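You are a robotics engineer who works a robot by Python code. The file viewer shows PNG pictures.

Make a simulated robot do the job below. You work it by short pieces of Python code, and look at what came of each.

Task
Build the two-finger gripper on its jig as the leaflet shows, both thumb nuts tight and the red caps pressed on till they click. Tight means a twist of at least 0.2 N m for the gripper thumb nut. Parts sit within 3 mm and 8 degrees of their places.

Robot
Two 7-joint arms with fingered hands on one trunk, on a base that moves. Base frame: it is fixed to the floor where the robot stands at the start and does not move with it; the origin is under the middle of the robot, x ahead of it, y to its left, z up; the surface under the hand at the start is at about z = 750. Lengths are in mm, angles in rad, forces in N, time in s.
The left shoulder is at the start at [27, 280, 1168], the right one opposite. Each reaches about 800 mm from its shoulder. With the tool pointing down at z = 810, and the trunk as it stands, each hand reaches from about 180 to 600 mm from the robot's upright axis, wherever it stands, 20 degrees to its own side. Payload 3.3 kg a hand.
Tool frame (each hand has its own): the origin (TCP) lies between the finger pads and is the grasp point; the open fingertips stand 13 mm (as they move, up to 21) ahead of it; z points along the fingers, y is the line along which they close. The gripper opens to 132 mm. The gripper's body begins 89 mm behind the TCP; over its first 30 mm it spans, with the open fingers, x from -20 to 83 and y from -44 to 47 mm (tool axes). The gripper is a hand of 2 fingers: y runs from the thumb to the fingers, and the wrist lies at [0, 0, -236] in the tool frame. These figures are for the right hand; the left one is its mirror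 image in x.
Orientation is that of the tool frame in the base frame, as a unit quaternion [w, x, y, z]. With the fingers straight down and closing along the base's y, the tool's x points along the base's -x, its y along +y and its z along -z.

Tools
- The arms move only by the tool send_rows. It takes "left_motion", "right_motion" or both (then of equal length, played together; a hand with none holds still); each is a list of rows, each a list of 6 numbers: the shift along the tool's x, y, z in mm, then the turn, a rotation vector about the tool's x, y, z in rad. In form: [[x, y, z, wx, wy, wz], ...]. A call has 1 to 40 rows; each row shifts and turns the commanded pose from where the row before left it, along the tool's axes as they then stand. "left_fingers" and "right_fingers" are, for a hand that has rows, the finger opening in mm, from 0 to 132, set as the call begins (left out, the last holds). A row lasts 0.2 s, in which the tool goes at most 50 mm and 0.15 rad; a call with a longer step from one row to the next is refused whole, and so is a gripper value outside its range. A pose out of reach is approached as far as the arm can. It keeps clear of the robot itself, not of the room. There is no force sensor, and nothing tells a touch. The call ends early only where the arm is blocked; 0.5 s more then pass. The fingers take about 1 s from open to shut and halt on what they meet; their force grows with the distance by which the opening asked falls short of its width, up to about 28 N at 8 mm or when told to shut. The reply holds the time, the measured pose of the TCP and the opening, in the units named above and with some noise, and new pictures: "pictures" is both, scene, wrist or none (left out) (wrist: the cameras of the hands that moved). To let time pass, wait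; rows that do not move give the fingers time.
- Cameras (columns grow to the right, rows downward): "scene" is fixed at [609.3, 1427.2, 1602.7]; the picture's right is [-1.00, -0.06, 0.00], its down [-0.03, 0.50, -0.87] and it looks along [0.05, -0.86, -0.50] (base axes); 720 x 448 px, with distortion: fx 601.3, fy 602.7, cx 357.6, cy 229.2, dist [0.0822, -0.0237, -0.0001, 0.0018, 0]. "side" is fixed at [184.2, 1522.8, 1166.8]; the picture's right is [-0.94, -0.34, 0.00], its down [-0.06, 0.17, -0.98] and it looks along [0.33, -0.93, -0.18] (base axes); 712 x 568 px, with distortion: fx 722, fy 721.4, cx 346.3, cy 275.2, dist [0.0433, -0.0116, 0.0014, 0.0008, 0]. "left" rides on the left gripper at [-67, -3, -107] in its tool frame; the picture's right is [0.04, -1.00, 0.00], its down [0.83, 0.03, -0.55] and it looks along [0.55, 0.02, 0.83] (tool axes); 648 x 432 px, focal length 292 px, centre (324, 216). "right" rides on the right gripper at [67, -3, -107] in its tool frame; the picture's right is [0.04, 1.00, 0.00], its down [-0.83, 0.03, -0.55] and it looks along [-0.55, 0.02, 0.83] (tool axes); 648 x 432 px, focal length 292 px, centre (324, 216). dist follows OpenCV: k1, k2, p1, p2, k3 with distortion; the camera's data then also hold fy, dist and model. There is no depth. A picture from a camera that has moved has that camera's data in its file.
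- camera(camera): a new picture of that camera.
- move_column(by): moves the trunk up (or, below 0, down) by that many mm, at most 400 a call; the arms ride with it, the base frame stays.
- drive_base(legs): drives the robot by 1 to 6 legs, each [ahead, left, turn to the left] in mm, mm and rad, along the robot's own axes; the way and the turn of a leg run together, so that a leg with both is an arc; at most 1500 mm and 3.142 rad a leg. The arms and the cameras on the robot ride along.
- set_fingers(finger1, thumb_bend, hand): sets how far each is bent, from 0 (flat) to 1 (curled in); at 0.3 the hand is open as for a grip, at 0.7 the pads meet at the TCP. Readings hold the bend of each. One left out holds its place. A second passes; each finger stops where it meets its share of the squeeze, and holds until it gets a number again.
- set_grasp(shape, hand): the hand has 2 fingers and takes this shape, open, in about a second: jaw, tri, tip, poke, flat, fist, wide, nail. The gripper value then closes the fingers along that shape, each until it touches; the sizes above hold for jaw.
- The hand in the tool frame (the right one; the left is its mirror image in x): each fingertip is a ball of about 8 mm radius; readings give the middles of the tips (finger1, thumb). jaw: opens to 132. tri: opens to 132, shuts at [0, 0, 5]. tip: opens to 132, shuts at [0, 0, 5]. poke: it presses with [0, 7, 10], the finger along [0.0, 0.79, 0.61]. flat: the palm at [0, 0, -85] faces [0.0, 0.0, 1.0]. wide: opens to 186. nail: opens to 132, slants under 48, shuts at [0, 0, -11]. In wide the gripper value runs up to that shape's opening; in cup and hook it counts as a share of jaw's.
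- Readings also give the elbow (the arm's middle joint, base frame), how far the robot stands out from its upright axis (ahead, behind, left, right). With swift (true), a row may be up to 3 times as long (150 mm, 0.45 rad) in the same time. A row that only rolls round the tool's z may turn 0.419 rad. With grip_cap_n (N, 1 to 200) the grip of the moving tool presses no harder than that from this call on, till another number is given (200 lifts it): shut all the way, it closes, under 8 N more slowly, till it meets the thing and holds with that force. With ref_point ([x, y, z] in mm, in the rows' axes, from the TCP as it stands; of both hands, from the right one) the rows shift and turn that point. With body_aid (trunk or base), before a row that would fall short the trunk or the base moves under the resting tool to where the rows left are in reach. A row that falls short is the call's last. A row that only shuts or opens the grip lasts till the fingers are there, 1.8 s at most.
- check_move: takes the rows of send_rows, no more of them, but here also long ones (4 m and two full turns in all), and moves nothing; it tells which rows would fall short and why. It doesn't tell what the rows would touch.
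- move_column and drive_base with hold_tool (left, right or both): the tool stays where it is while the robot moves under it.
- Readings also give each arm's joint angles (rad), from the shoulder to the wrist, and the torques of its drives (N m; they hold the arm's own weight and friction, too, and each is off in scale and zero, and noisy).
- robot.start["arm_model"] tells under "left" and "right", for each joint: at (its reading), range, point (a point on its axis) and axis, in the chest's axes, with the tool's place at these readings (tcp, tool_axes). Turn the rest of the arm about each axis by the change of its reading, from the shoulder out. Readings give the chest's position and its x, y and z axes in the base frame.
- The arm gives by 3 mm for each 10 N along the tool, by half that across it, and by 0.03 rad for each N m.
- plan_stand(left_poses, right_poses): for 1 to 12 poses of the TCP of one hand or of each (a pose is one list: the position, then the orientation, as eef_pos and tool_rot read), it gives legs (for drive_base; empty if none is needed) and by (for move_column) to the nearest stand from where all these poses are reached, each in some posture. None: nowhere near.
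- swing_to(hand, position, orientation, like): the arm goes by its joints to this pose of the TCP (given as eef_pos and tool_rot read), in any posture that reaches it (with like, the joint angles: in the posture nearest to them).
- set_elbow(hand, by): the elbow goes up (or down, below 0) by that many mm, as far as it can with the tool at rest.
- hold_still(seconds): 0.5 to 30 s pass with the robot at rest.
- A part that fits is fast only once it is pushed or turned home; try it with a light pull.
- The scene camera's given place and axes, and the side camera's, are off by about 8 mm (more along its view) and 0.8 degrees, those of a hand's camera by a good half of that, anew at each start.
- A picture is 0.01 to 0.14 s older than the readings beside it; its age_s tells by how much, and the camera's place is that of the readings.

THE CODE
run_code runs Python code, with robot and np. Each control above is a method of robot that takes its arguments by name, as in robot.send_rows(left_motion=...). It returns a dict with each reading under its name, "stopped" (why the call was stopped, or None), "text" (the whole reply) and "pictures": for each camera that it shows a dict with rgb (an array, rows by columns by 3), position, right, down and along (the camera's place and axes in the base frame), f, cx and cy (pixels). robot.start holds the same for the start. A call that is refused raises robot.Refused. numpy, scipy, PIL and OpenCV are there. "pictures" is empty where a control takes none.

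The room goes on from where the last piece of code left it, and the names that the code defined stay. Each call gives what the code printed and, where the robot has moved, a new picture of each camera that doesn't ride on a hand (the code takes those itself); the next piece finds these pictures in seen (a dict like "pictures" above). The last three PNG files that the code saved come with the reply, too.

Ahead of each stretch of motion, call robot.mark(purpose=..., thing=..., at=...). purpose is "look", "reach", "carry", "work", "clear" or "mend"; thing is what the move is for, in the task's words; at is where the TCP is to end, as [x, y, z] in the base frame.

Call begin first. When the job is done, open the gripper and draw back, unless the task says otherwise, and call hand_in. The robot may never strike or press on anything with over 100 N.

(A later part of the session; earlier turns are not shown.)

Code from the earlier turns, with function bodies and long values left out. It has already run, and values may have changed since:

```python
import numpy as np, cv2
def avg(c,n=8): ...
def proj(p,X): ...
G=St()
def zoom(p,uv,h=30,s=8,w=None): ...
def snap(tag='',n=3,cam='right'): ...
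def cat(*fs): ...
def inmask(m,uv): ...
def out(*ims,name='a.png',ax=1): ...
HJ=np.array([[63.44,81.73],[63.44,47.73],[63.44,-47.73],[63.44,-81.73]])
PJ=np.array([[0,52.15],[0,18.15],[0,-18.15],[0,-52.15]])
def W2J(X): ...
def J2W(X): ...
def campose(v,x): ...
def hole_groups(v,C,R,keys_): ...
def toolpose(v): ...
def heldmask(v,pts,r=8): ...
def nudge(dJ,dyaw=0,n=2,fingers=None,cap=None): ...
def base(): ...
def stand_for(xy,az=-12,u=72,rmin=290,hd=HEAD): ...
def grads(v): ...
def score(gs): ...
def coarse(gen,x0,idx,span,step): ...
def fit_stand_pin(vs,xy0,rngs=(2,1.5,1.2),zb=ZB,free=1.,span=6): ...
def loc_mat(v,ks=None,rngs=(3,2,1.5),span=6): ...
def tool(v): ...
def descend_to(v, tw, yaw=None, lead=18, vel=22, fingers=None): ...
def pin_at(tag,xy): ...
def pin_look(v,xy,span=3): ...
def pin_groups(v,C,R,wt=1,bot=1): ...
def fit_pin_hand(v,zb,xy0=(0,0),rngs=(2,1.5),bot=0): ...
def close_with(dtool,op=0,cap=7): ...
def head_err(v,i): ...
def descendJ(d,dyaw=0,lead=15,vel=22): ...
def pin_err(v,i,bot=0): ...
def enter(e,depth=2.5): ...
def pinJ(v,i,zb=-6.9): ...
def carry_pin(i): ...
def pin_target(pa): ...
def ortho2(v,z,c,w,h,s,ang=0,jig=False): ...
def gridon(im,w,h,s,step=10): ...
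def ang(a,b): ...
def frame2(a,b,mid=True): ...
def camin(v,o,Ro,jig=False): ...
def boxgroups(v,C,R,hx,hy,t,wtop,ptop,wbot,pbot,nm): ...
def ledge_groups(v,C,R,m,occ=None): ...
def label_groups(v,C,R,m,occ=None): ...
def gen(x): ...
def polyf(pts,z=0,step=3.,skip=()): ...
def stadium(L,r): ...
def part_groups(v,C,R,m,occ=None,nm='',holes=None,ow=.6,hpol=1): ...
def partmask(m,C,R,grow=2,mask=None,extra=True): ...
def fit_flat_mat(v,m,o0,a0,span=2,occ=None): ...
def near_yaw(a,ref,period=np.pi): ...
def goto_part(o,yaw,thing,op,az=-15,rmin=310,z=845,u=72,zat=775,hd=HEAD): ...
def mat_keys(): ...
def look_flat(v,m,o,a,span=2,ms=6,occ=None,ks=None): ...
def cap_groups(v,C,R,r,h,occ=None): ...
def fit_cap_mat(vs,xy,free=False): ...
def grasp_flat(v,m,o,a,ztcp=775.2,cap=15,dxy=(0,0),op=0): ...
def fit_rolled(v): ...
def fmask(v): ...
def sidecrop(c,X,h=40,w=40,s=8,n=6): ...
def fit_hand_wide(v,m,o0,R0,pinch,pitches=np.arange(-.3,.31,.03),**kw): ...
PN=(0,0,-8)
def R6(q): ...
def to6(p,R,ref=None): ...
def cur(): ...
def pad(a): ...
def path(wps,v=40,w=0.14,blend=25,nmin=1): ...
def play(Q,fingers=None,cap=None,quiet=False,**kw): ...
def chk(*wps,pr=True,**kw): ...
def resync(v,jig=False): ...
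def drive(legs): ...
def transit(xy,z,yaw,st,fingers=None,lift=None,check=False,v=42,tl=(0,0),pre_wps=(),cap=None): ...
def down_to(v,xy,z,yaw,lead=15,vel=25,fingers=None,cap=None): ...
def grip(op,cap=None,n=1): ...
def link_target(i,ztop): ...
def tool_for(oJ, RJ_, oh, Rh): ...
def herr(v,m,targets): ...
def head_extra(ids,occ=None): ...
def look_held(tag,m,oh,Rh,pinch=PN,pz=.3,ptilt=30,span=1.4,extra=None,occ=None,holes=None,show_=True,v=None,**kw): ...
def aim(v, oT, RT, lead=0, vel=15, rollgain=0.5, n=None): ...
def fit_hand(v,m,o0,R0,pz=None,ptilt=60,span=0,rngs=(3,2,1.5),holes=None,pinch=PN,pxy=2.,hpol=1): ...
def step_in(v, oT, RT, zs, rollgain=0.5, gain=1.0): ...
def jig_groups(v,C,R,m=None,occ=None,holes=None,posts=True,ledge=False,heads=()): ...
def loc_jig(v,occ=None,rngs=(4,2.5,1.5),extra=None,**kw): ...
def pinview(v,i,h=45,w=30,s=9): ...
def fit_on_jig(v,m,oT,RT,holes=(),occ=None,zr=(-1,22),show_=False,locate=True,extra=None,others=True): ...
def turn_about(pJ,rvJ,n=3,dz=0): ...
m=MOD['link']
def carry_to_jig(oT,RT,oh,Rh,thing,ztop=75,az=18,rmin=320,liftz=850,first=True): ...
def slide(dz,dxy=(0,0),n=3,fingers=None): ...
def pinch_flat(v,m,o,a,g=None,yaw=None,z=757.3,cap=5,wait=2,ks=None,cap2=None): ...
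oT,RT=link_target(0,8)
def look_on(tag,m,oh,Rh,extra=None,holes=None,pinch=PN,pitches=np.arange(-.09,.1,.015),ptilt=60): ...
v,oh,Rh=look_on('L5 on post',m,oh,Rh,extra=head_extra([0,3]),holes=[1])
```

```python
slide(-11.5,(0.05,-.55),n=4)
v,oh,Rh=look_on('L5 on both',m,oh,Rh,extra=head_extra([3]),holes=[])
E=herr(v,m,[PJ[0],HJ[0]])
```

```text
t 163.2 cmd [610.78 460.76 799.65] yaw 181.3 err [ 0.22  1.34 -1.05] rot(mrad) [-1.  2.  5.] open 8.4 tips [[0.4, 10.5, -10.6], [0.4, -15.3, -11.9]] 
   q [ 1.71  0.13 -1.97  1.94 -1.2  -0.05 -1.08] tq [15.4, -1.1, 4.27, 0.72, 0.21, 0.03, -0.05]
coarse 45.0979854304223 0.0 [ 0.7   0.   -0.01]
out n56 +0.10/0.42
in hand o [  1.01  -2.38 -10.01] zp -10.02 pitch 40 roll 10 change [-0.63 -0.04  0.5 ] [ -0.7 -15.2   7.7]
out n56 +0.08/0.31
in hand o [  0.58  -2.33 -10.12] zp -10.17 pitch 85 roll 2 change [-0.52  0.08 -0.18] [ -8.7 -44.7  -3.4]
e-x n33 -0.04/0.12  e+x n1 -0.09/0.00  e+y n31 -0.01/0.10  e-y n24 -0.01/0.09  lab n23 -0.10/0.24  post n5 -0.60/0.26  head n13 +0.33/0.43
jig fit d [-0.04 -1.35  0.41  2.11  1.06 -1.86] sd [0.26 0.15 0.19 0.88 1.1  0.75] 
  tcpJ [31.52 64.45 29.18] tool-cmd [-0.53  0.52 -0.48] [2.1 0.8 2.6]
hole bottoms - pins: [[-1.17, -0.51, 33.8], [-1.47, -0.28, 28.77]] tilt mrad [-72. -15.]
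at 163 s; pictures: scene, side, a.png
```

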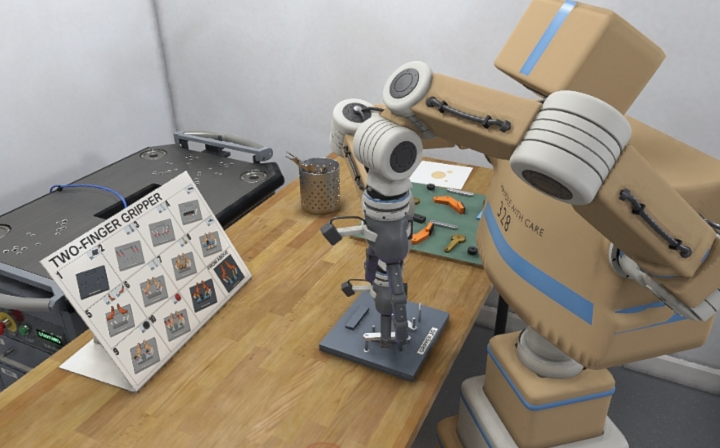

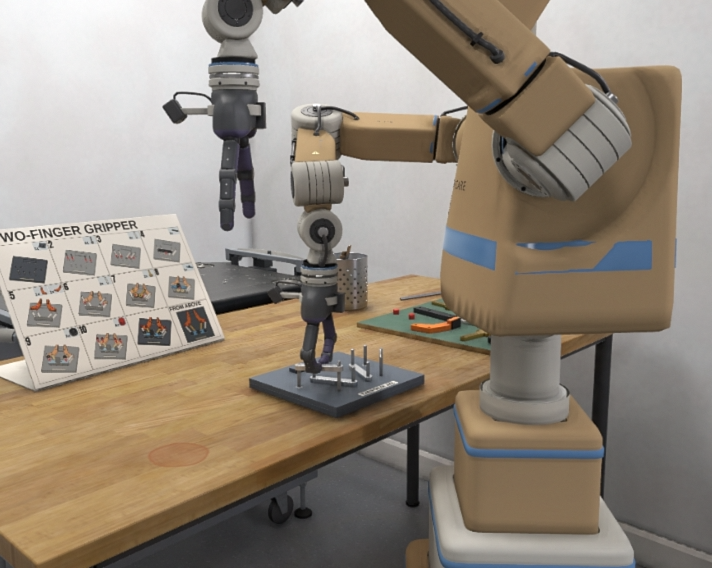

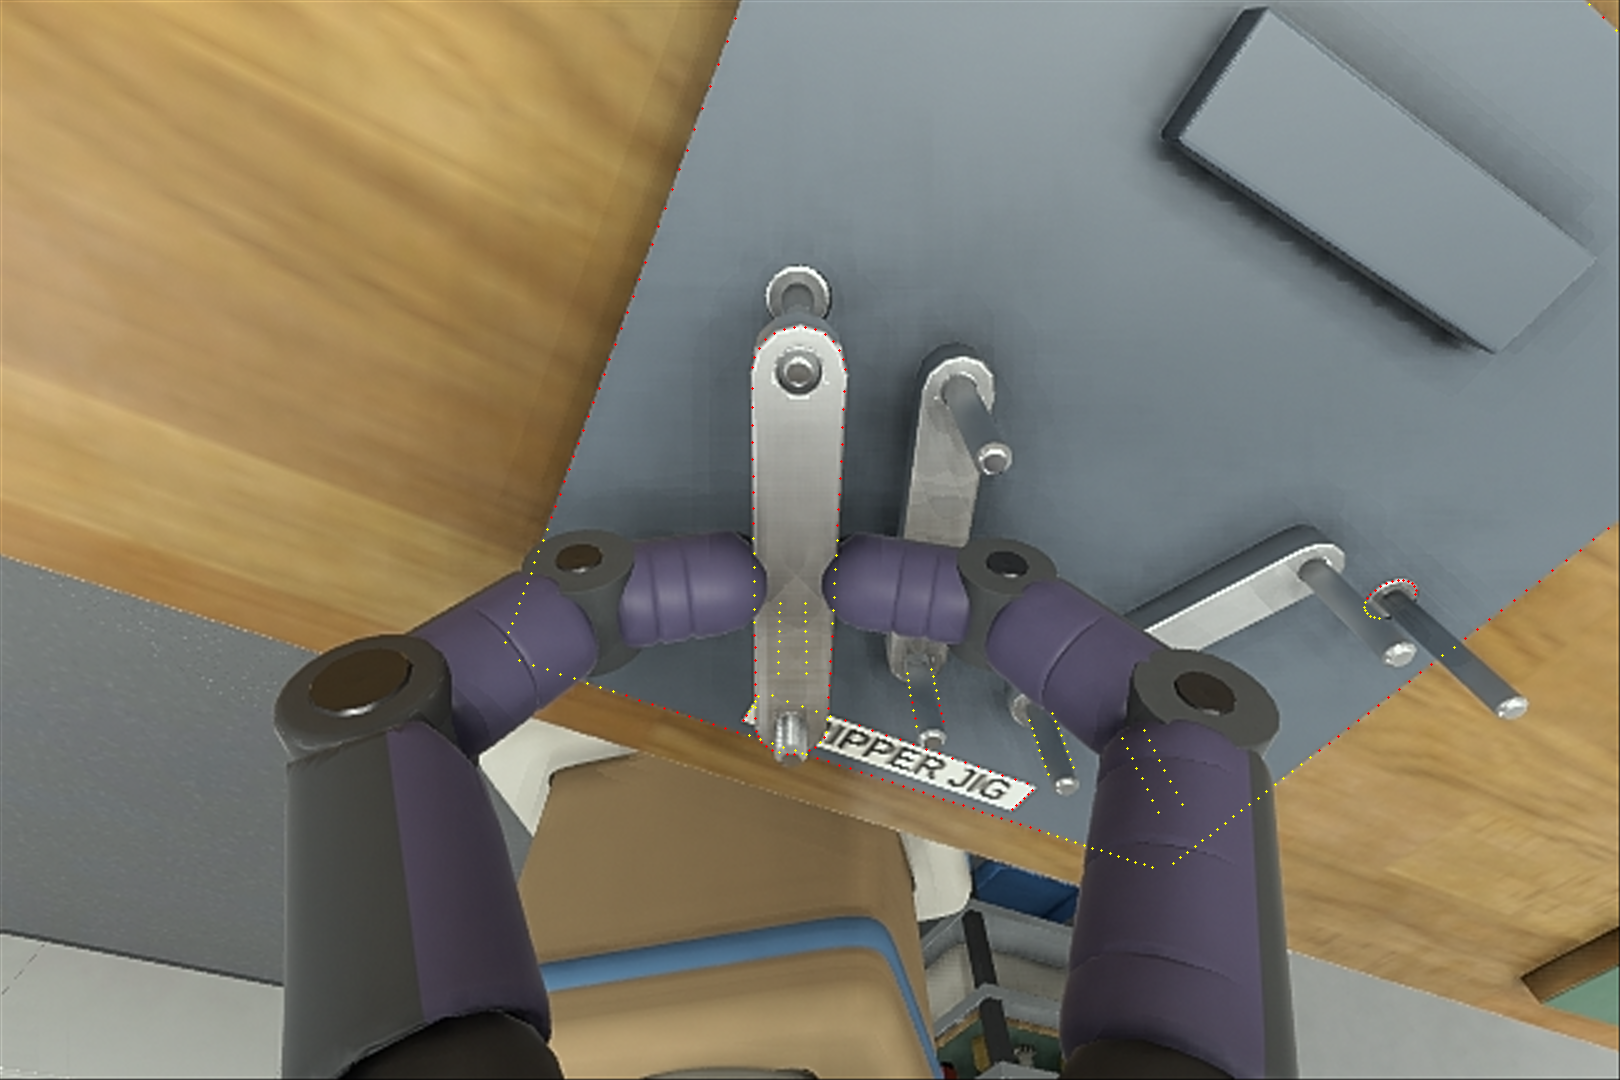

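```python
v0=G.views[-3]; print(v0['tag'])
out(zoom(v0,(318,220),100,5,40),zoom(v,(318,220),100,5,40))
p=avg('side',8); Xc=J2W(np.r_[oT[:2],35]); im=zoom(p,proj(p,Xc)[0],35,12,50).copy()
c0=proj(p,Xc)[0]
for z in (39.3,):
    for h in (PJ[0],HJ[0]):
        q=(proj(p,J2W(np.r_[h,z]))[0]-c0+[50,35])*12; cv2.circle(im,tuple(q.round().astype(int).tolist()),4,(255,0,0),-1)
for h,z in [(PJ[0],50),(HJ[0],37),(PJ[3],50),(HJ[3],37),(PJ[0],0),(HJ[0],0)]:
    q=(proj(p,J2W(np.r_[h,z]))[0]-c0+[50,35])*12; cv2.circle(im,tuple(q.round().astype(int).tolist()),4,(0,255,0),-1)
out(im,name='b.png')
```

```text
L5 tip
at 163 s; pictures: a.png, b.png
```

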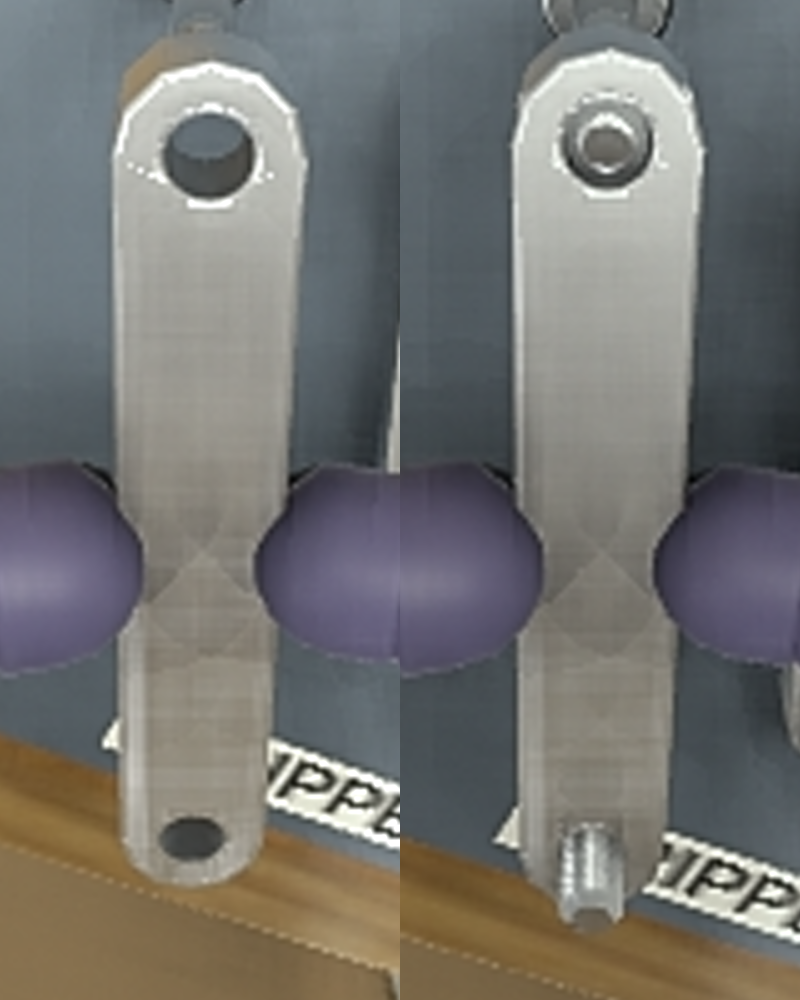

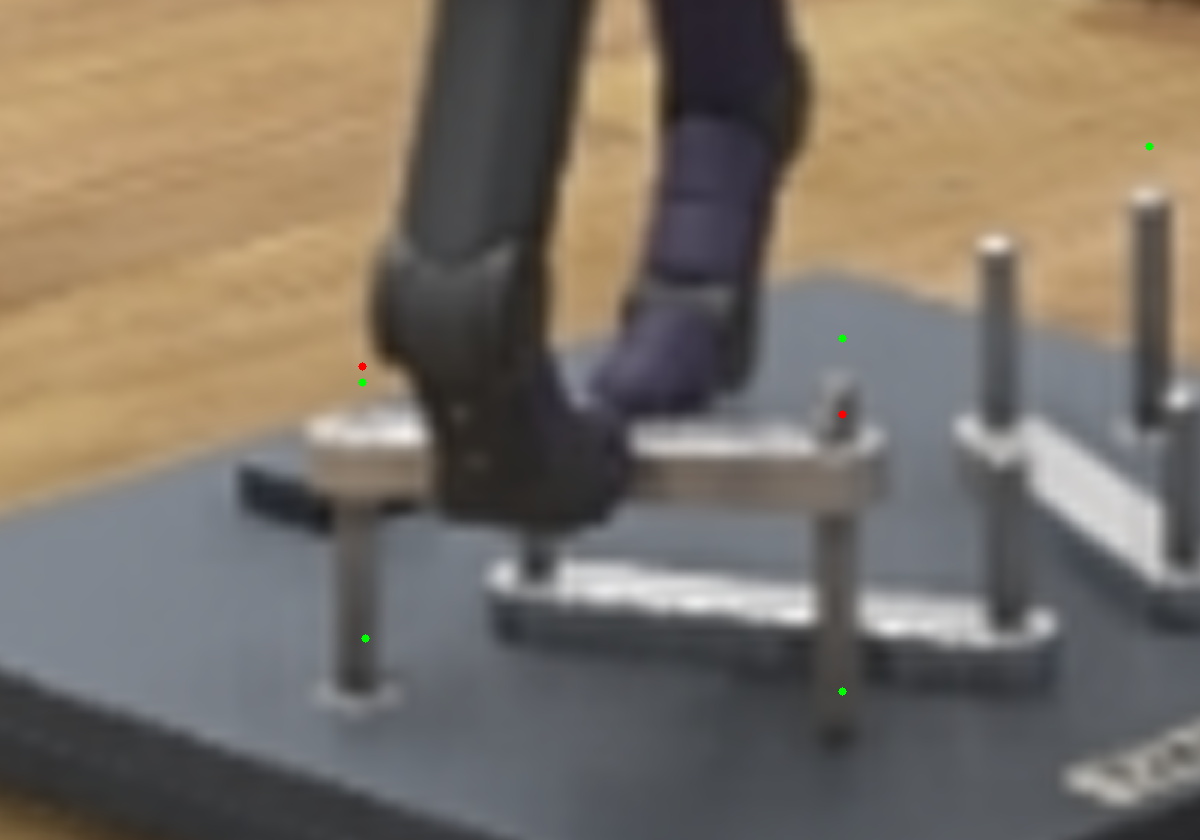

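```python
robot.mark(purpose='work',thing='link',at=(G.p+[0,0,2.2]).tolist())
slide(2.2,(0.2,0),n=1)
v,oh,Rh=look_on('L5 level',m,*v0['part'],extra=head_extra([3]),holes=[])
def sideview(Xc,marks=(),h=35,w=50,s=12,name='b.png',cam='side'):
    p=avg(cam,8); c0=proj(p,Xc)[0]; im=zoom(p,c0,h,s,w).copy()
    for q in marks:
        q=(proj(p,J2W(q))[0]-c0+[w,h])*s; cv2.circle(im,tuple(q.round().astype(int).tolist()),4,(255,0,0),-1)
    out(im,name=name)
sideview(Xc,[np.r_[PJ[0],35],np.r_[HJ[0],35]])
```

```text
t 163.7 cmd [610.97 460.68 801.85] yaw 181.3 err [ 1.23  0.82 -1.05] rot(mrad) [1. 2. 5.] open 8.4 tips [[0.4, 10.5, -10.6], [0.4, -15.3, -11.9]] 
   q [ 1.71  0.14 -1.97  1.94 -1.2  -0.04 -1.08] tq [16.81, -0.47, 4.32, 0.78, -0.09, -0.04, -0.05]
coarse 48.20788320608748 0.09 [ 1.4   0.   -0.01]
out n49 +0.03/0.34
in hand o [  1.41  -2.34 -10.03] zp -9.94 pitch -58 roll 2 change [-0.71 -0.01  0.55] [-23.3 -17.9   3.5]
out n58 +0.14/0.27
in hand o [  0.73  -2.35 -10.24] zp -10.20 pitch -7 roll 12 change [-0.79 -0.03 -0.26] [ 10.1 -51.5   0.4]
e-x n36 -0.02/0.08  e+x n4 -0.03/0.02  e+y n31 -0.03/0.09  e-y n25 -0.01/0.10  lab n24 -0.04/0.33  post n6 -0.19/0.62  head n15 +0.25/0.23
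jig fit d [-0.43 -1.22  0.78  2.57  1.44 -2.39] sd [0.25 0.14 0.17 0.79 1.06 0.73] 
  tcpJ [32.45 64.38 31.91] tool-cmd [0.12 0.18 0.05] [4.  0.9 2.1]
at 164 s; pictures: scene, side, a.png, b.png
```

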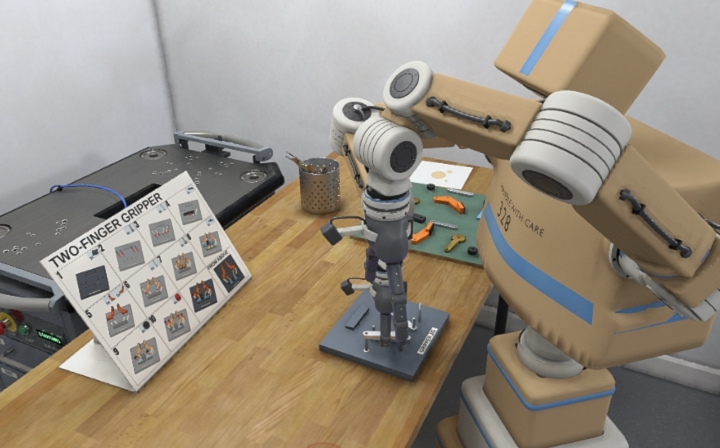

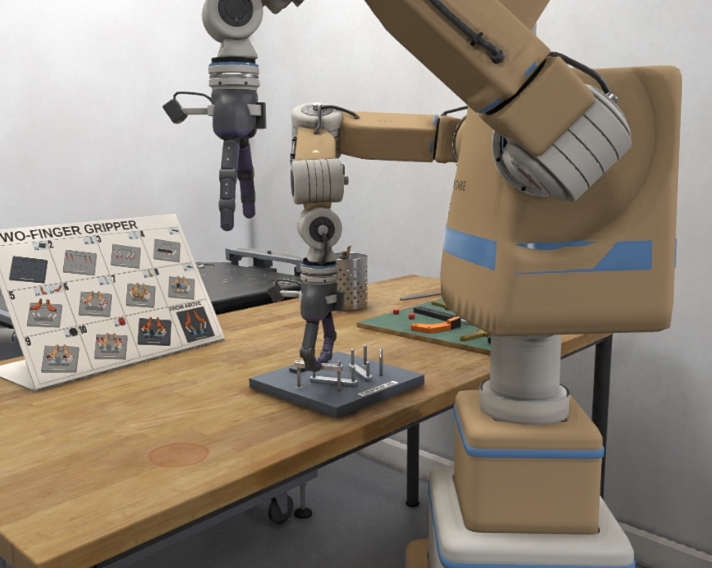

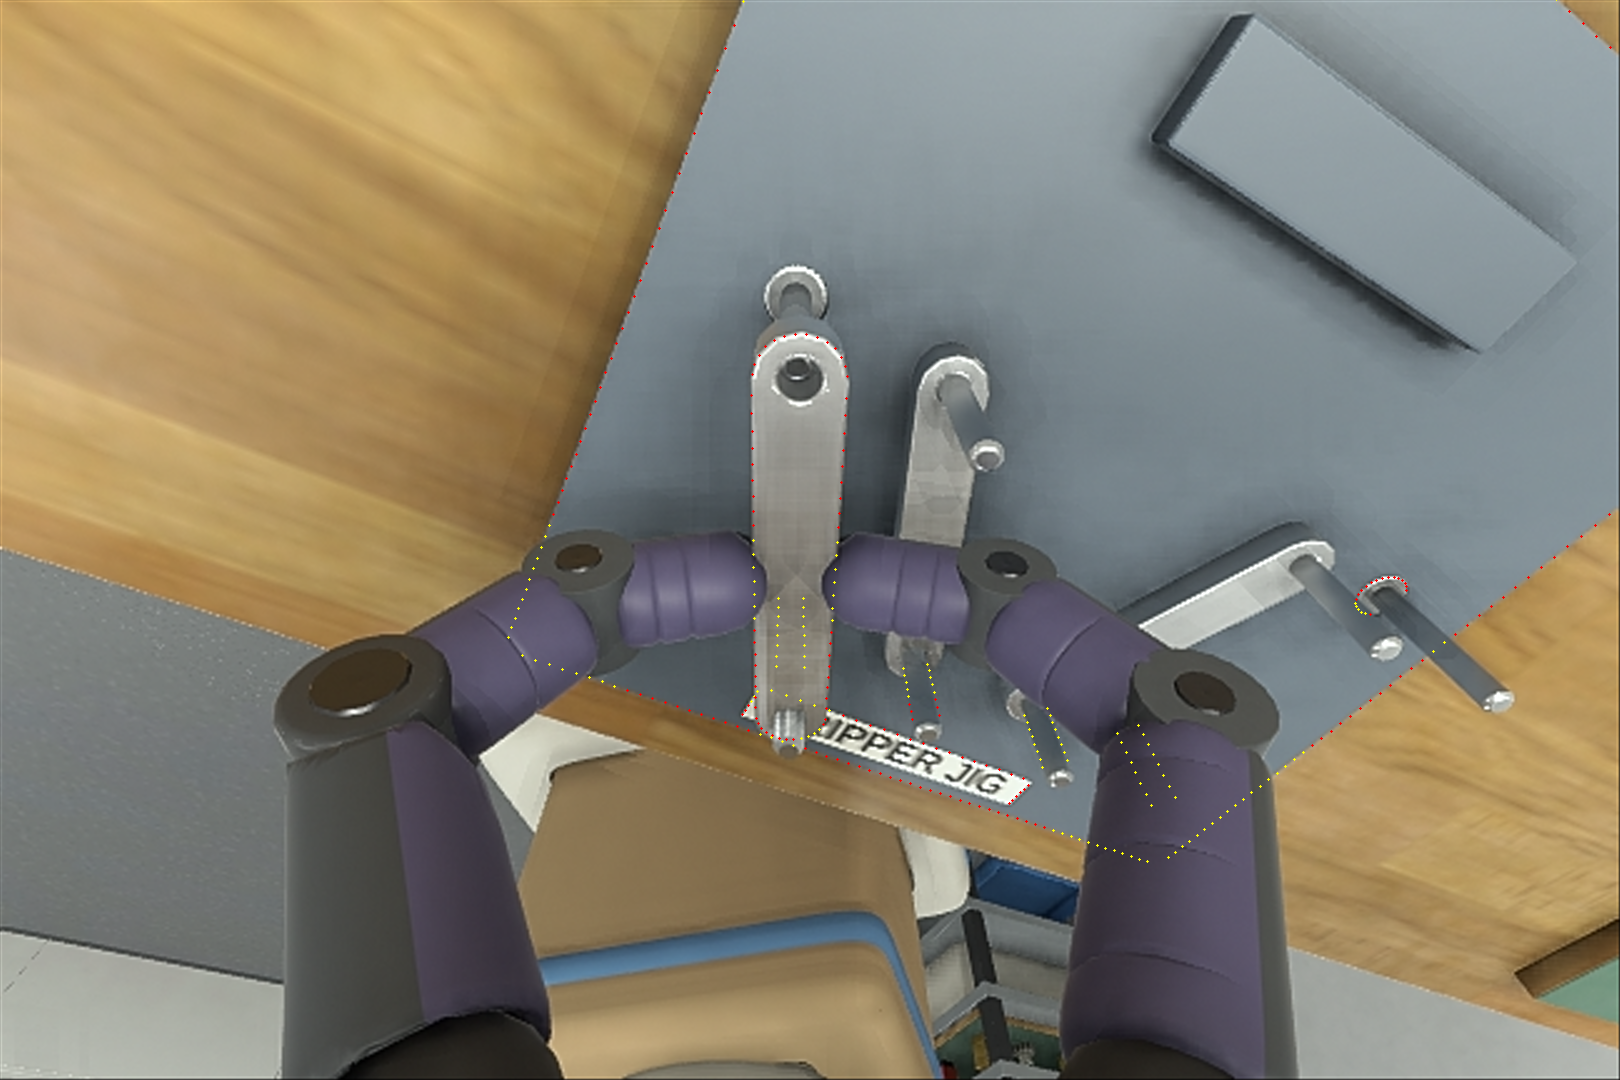

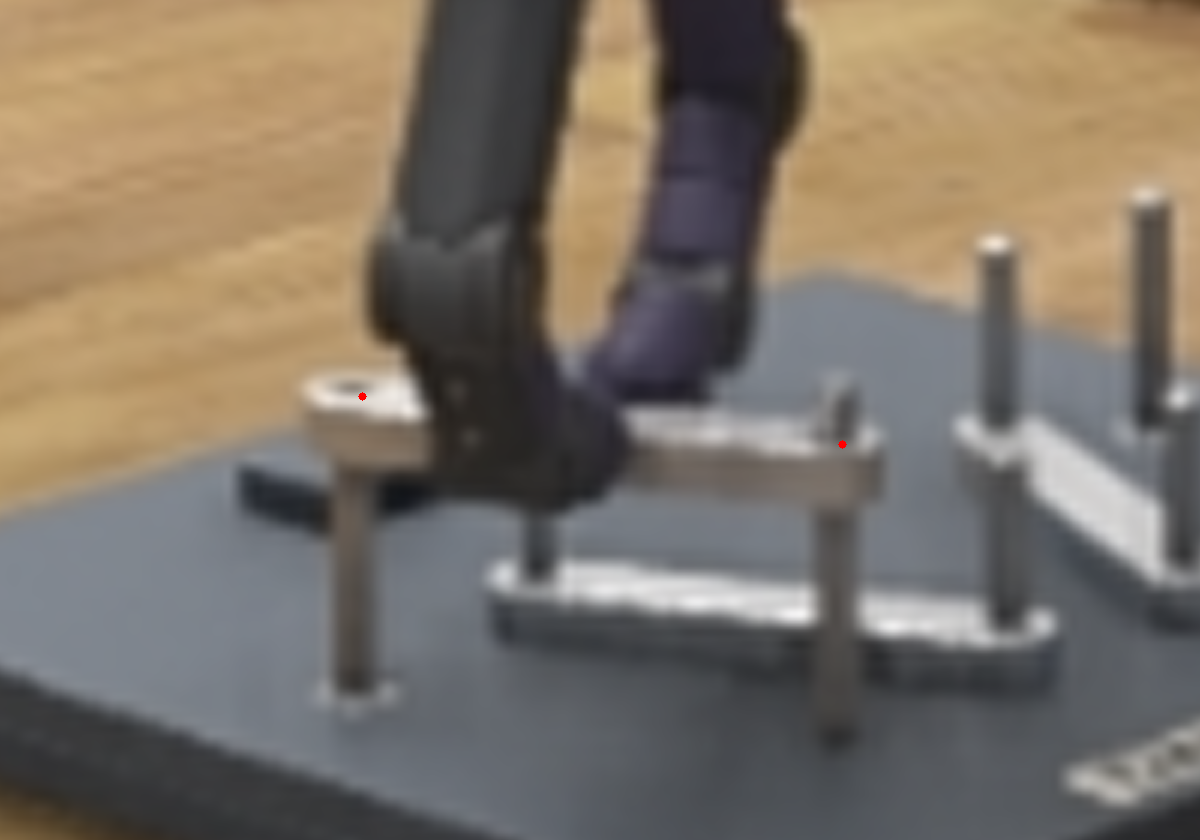

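```python
robot.mark(purpose='clear',thing='link',at=(G.p+[0,0,48]).tolist())
grip(23,5)
vr=snap('L5 released'); G.postz[0]=8
o_,R_=fit_on_jig(vr,m,oT,RT,extra=head_extra([3]),zr=(-1,34))
sideview(Xc,[np.r_[PJ[0],35],np.r_[HJ[0],35]])
```

```text
t 164.8 cmd [610.97 460.68 801.85] yaw 181.3 err [ 1.53  0.82 -0.95] rot(mrad) [1. 2. 5.] open 23.9 tips [[-0.3, 18.9, -11.0], [-0.3, -20.8, -11.9]] 
   q [ 1.71  0.14 -1.97  1.94 -1.2  -0.04 -1.08] tq [16.54, -0.73, 4.59, 0.47, 0.0, -0.04, -0.01]
e-x n47 -0.03/0.14  e+x n4 +0.05/0.04  e+y n32 -0.06/0.06  e-y n20 -0.03/0.05  lab n30 -0.04/0.27  post n14 +0.01/0.44  head n15 +0.35/0.53
jig fit d [-0.37 -1.23  0.7   2.01  1.75 -1.96] sd [0.21 0.15 0.16 0.8  0.94 0.7 ] 
  tcpJ [32.77 64.38 31.97] tool-cmd [0.41 0.05 0.11] [3.4 1.3 2.5]
out n72 +0.05/0.25
on jig: dz 0.14 pitch -11 roll 1 mrad; holes dz [np.float64(-0.24), np.float64(0.51)] sd [0.35 0.61 1.8 ]
at 165 s; pictures: scene, side, a.png, b.png
```

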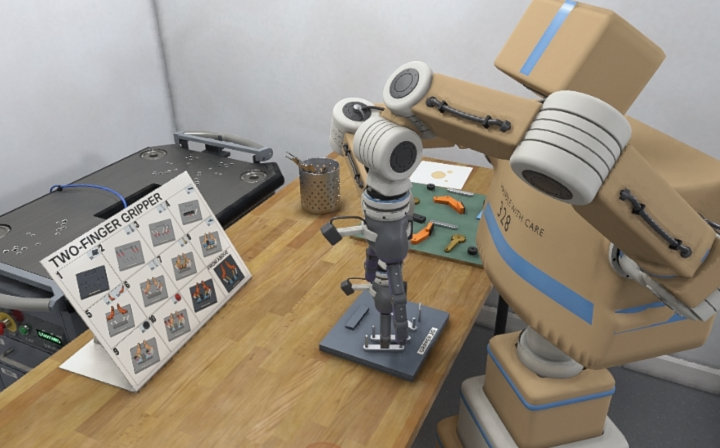

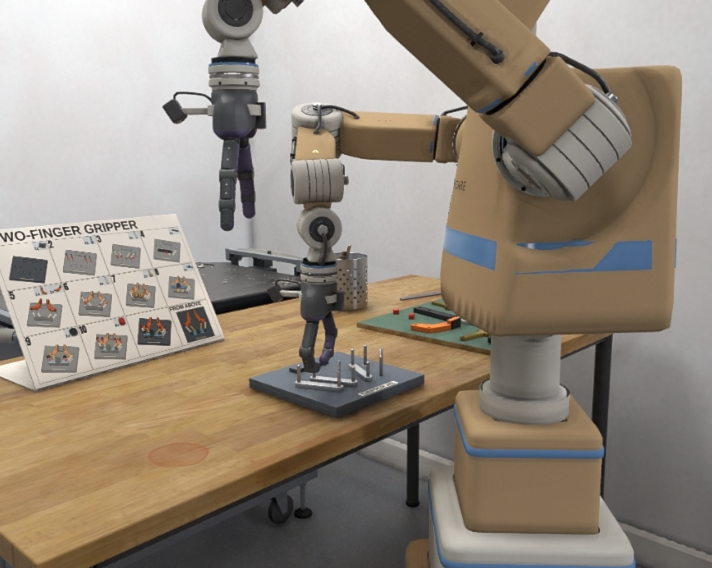

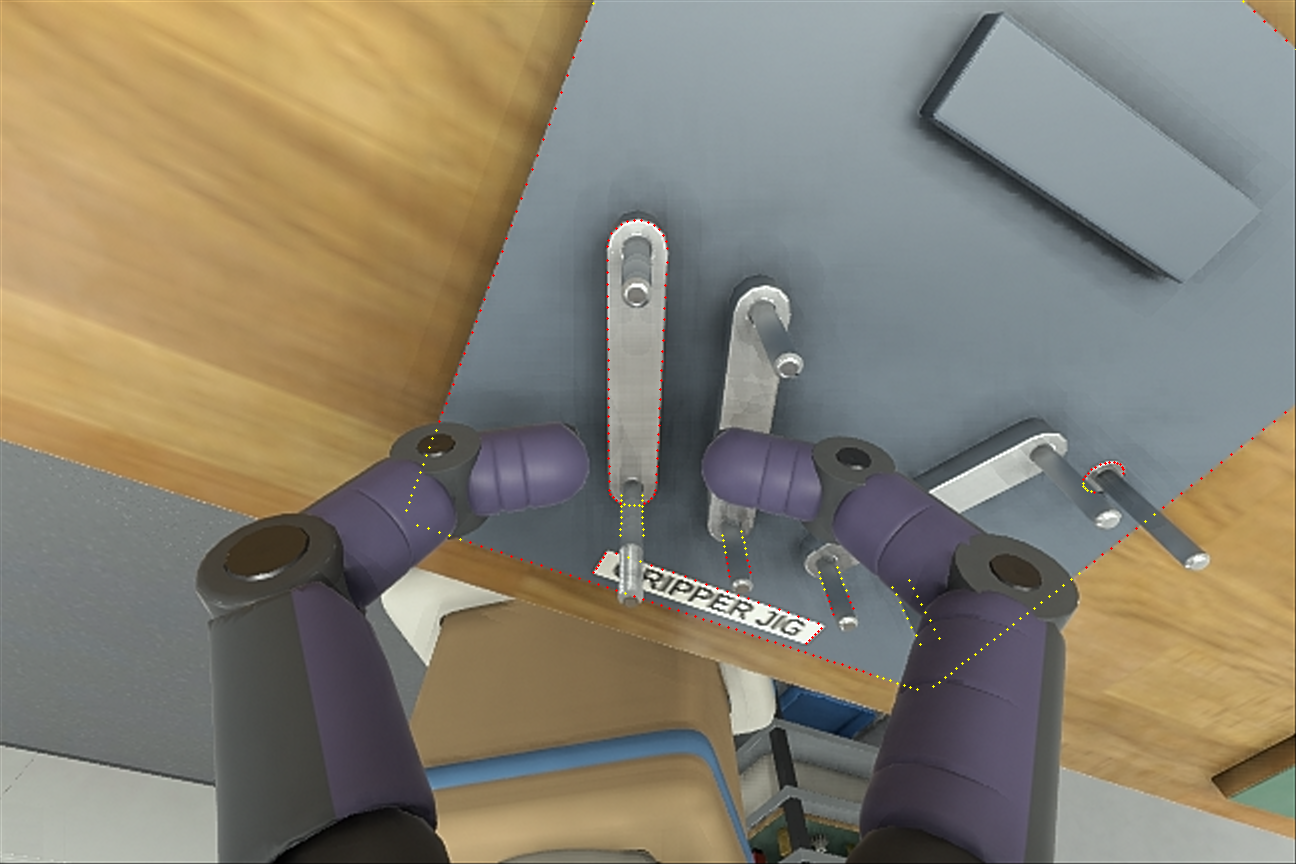

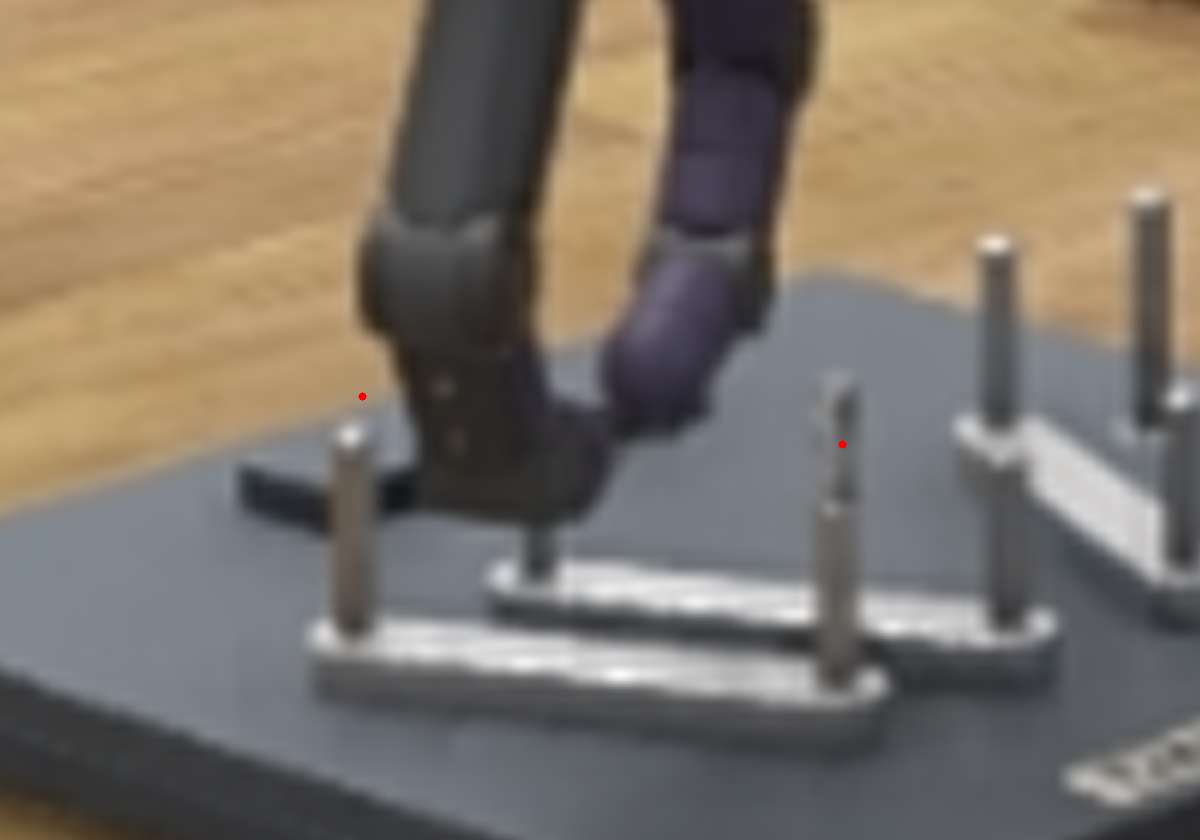

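```python
G.placed.append((m,oT,RT)); resync(vr,True)
print({k:G.last[k] for k in G.last if 'out' in k})
o,Ro=frame2('L4a','L4b'); a=ang('L4a','L4b'); yaw=near_yaw(a,np.radians(150)); print(o,np.degrees(yaw))
print(stand_for(o,az=-5,rmin=310,u=15,hd=.1))
r=goto_part(o,yaw,'link',24,az=-5,zat=758,u=15,hd=.1)
v=snap('above L4')
o,a=look_flat(v,m,o,a)
```

```text
{"right joints allow a turn about the tool's z of": [4.014, -2.094], 'stands out': [481.0, 301.0, 354.0, 361.0]}
[ 383.98 -276.84  769.28] 154.34447232858656
(array([14.2 , -4.94,  0.1 ]), np.float64(314.98311095216116), np.float64(-5.000000000000001))
stand [14.2  -4.94  0.1 ] r 315 az -5 [15.    1.08]
base [ 12.7 -10.4   0.1] None
t 171.0 cmd [ 383.56 -280.81  845.  ] yaw 154.6 err [-0.56  1.61  1.5 ] rot(mrad) [-5.  7.  2.] open 23.8 tips [[-0.3, 18.9, -11.0], [-0.6, -20.3, -12.0]] 
   q [ 1.93  0.78 -2.1   2.08 -1.21  0.06 -1.35] tq [15.54, -1.35, 4.11, 0.35, 0.04, -0.17, -0.06]
F2a n24 +0.08/0.17  F2b n24 +0.05/0.12  L3a n24 +0.09/0.15  L4a n24 -0.08/0.13  L4b n24 +0.15/0.23  L6b n24 -0.43/0.27  V4 n24 -0.09/0.36
mat fit d [ 2.95 -0.18 -1.78  1.51  8.58  1.15] sd [0.13 0.08 0.13 0.49 0.64 0.27] 
  tool-cmd [1.18 1.2  0.45] [-3.7 14.5  3.4]
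h0 n28 -0.13/0.16  h1 n28 +0.17/0.17  out n76 +0.01/0.18
part [ 383.98 -276.96  769.28] ang -25.64 in tool [-0.94 -2.8  76.17] dyaw -0.41 tcp [ 384.74 -279.61  845.45]
at 171 s; pictures: scene, side, a.png
```

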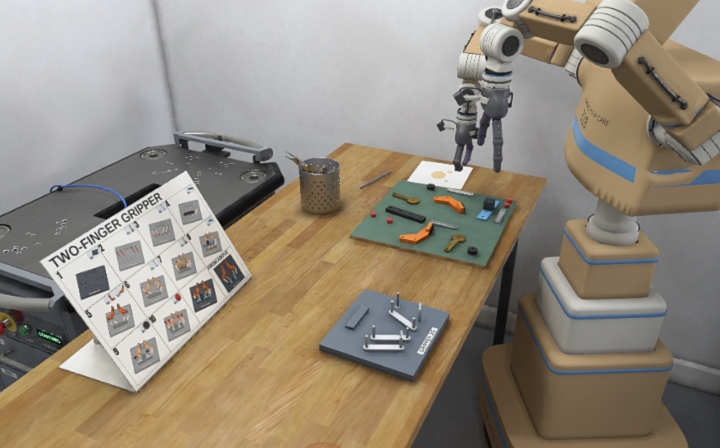

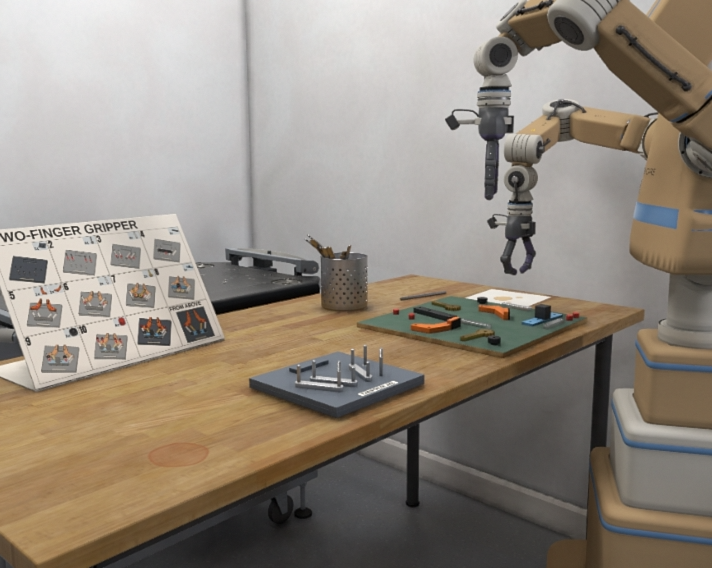

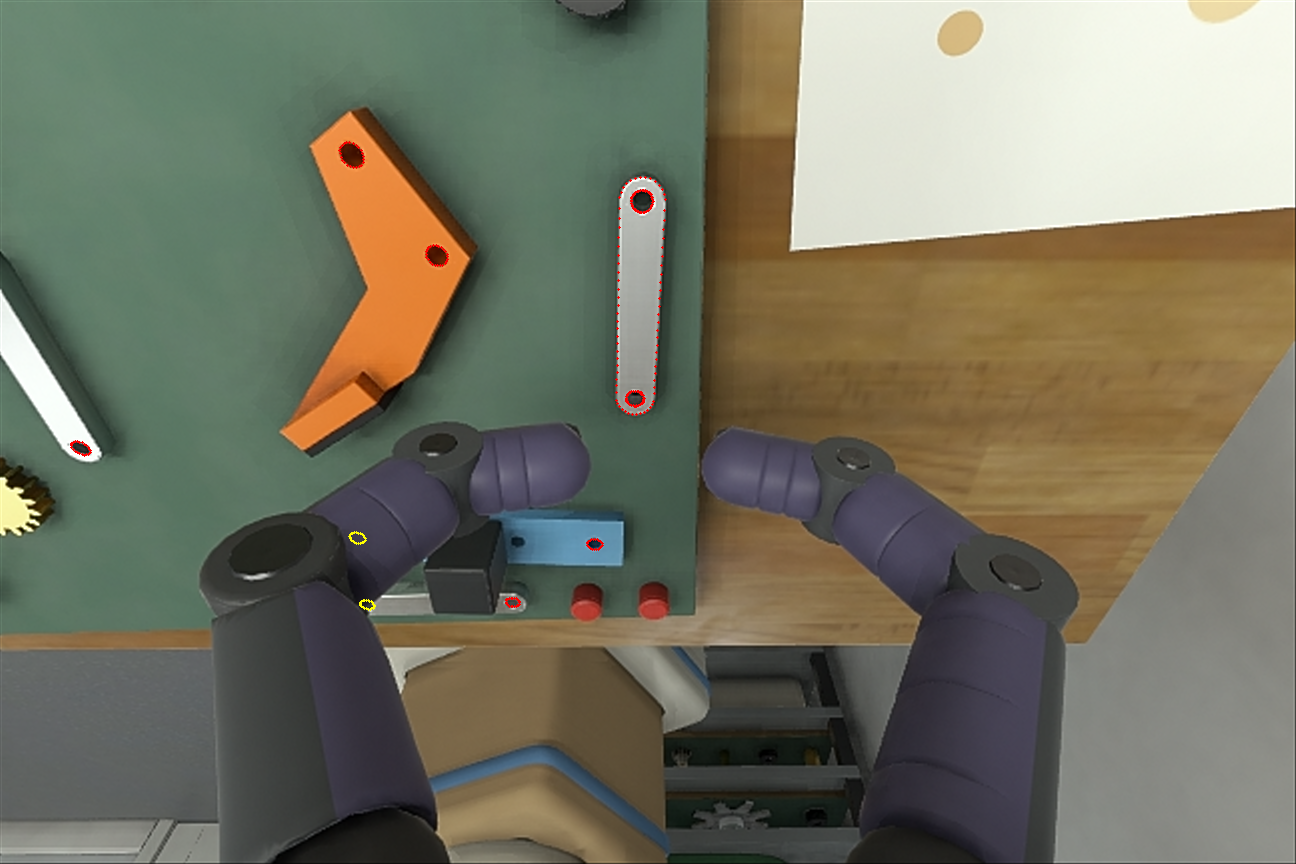

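```python
yaw=near_yaw(a,G.yaw); g=o+1.5*np.array([np.cos(yaw),np.sin(yaw),0])
down_to(v,g,770,yaw)
v=snap('L4 low'); o,a=look_flat(v,m,o,a,ms=3)
```

```text
t 173.0 cmd [ 382.63 -276.31  770.  ] yaw 154.4 err [-2.93 -1.29  0.5 ] rot(mrad) [-7. -3. -4.] open 23.8 tips [[-0.3, 18.9, -11.0], [-0.6, -20.3, -12.0]] 
   q [ 1.71  0.74 -2.14  1.98 -1.08 -0.13 -1.41] tq [15.73, -0.74, 4.04, 1.11, -0.01, -0.12, 0.01]
F2a n24 +0.11/0.20  F2b n24 -0.04/0.11  L4a n24 +0.19/0.26  L4b n24 +0.24/0.35  L6b n23 +0.12/0.65  V4 n24 -0.18/0.52
mat fit d [ 2.68  0.87 -0.41 -1.5   8.19  4.25] sd [0.08 0.13 0.08 1.01 0.5  0.36] 
  tool-cmd [-1.18 -0.95  0.76] [-6.9  4.4  1.1]
h0 n28 +0.13/0.42  h1 n28 +0.19/0.31  out n76 +0.17/0.24
part [ 383.97 -276.91  769.28] ang -25.54 in tool [ 2.13 -1.42  1.46] dyaw 0.04 tcp [ 381.45 -277.26  770.76]
at 173 s; pictures: scene, side, a.png
```

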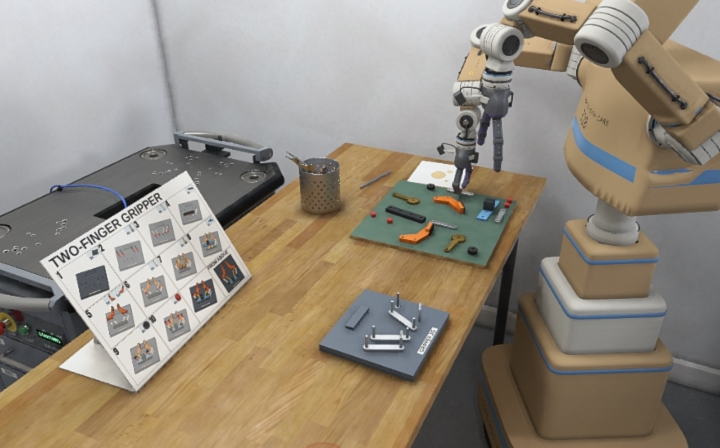

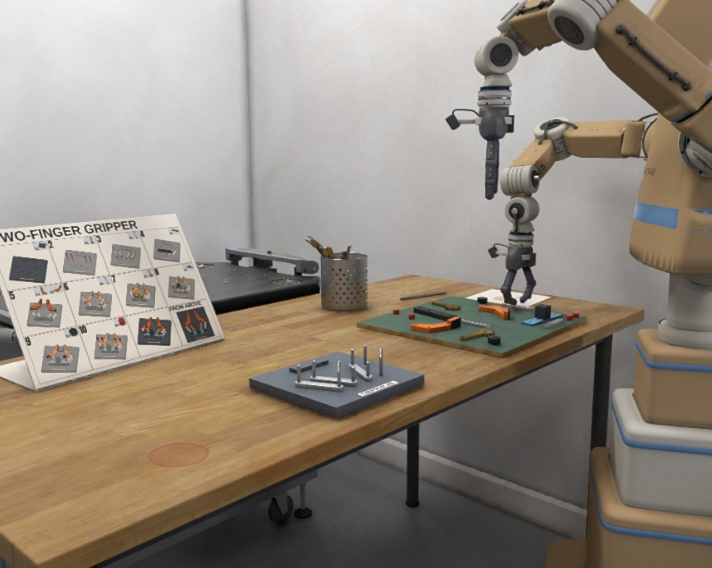

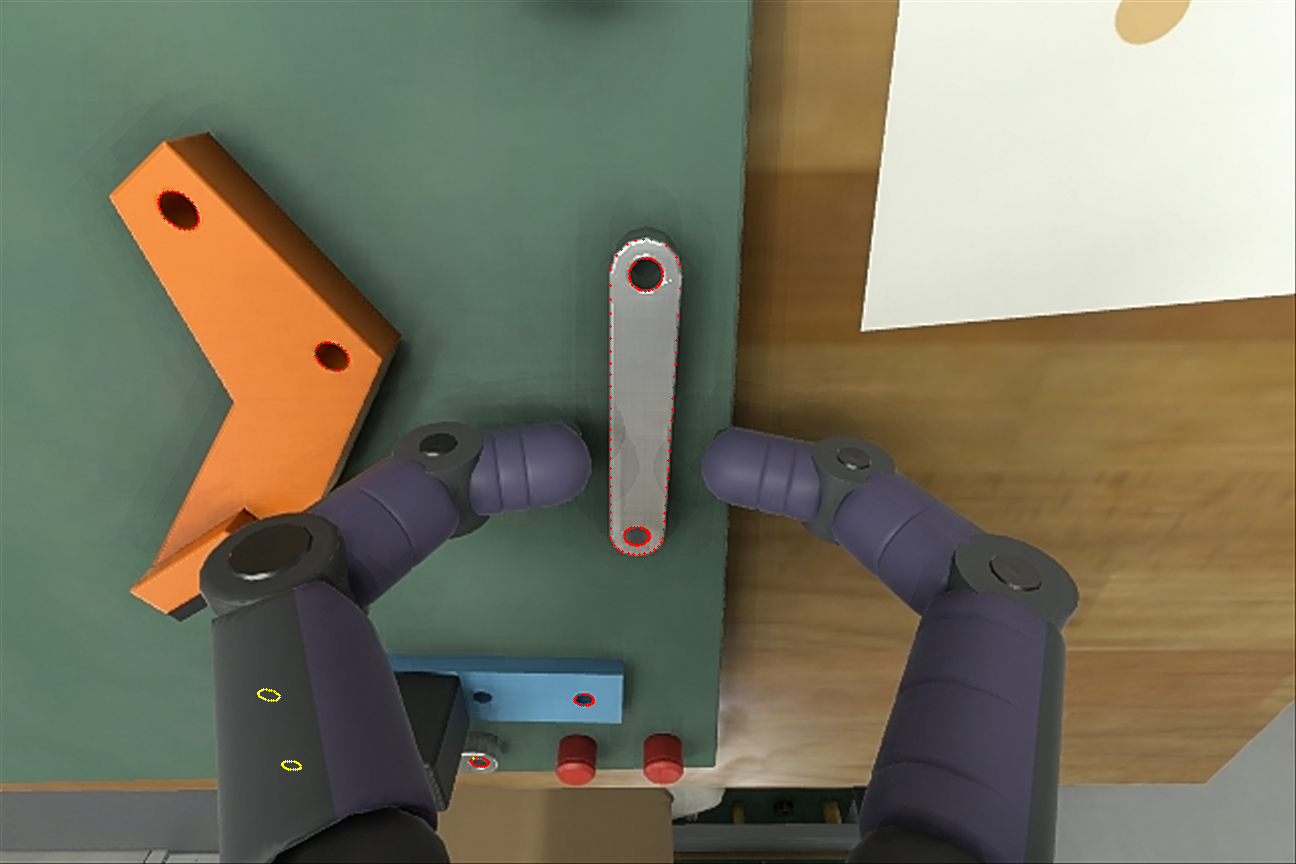

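```python
G.gone.add('L4')
tp,tR=tool(v); g=o-1.5*tR[:,0]-0.5*tR[:,1]
vg,oh,Rh=pinch_flat(v,m,o,a,g=g,cap2=9,wait=3,z=757.6)
print(Rh.round(2))
```

```text
t 174.5 cmd [ 382.83 -275.81  757.6 ] yaw 154.5 err [-0.93 -0.19  1.3 ] rot(mrad) [  6. -12.  -2.] open 16.3 tips [[-0.8, 15.0, -10.8], [0.3, -14.8, -11.2]] 
   q [ 1.67  0.74 -2.15  1.95 -1.04 -0.15 -1.44] tq [12.71, -1.67, 3.49, 0.69, 0.08, -0.14, 0.03]
t 175.4 cmd [ 382.83 -275.81  757.6 ] yaw 154.5 err [-0.43 -0.29 -0.5 ] rot(mrad) [  6. -12.  -4.] open 12.1 tips [[0.1, 13.6, -12.0], [0.3, -12.8, -12.9]] 
   q [ 1.67  0.74 -2.15  1.95 -1.04 -0.15 -1.44] tq [14.95, -0.89, 3.69, 1.53, -0.02, 0.14, -0.01]
F2a n24 +0.08/0.36  F2b n24 -0.01/0.16  L6b n22 +0.05/0.54  V4 n24 -0.11/0.16
mat fit d [ 2.45  0.35  0.23 -2.9   8.07  3.31] sd [0.1  0.16 0.14 1.3  0.65 0.57] 
  tool-cmd [ 0.97 -0.76  0.48] [ 1.2 -2.7 -0.2]
h0 n28 -0.06/1.31  h1 n28 +0.24/0.44  out n62 +0.36/0.34
tcp [ 383.8  -276.57  758.08] part in tool [  0.16  -0.28 -11.2 ] opening 12.1
[[ 1. -0.  0.]
 [-0. -1. -0.]
 [ 0.  0. -1.]]
at 175 s; pictures: scene, side, b.png
```

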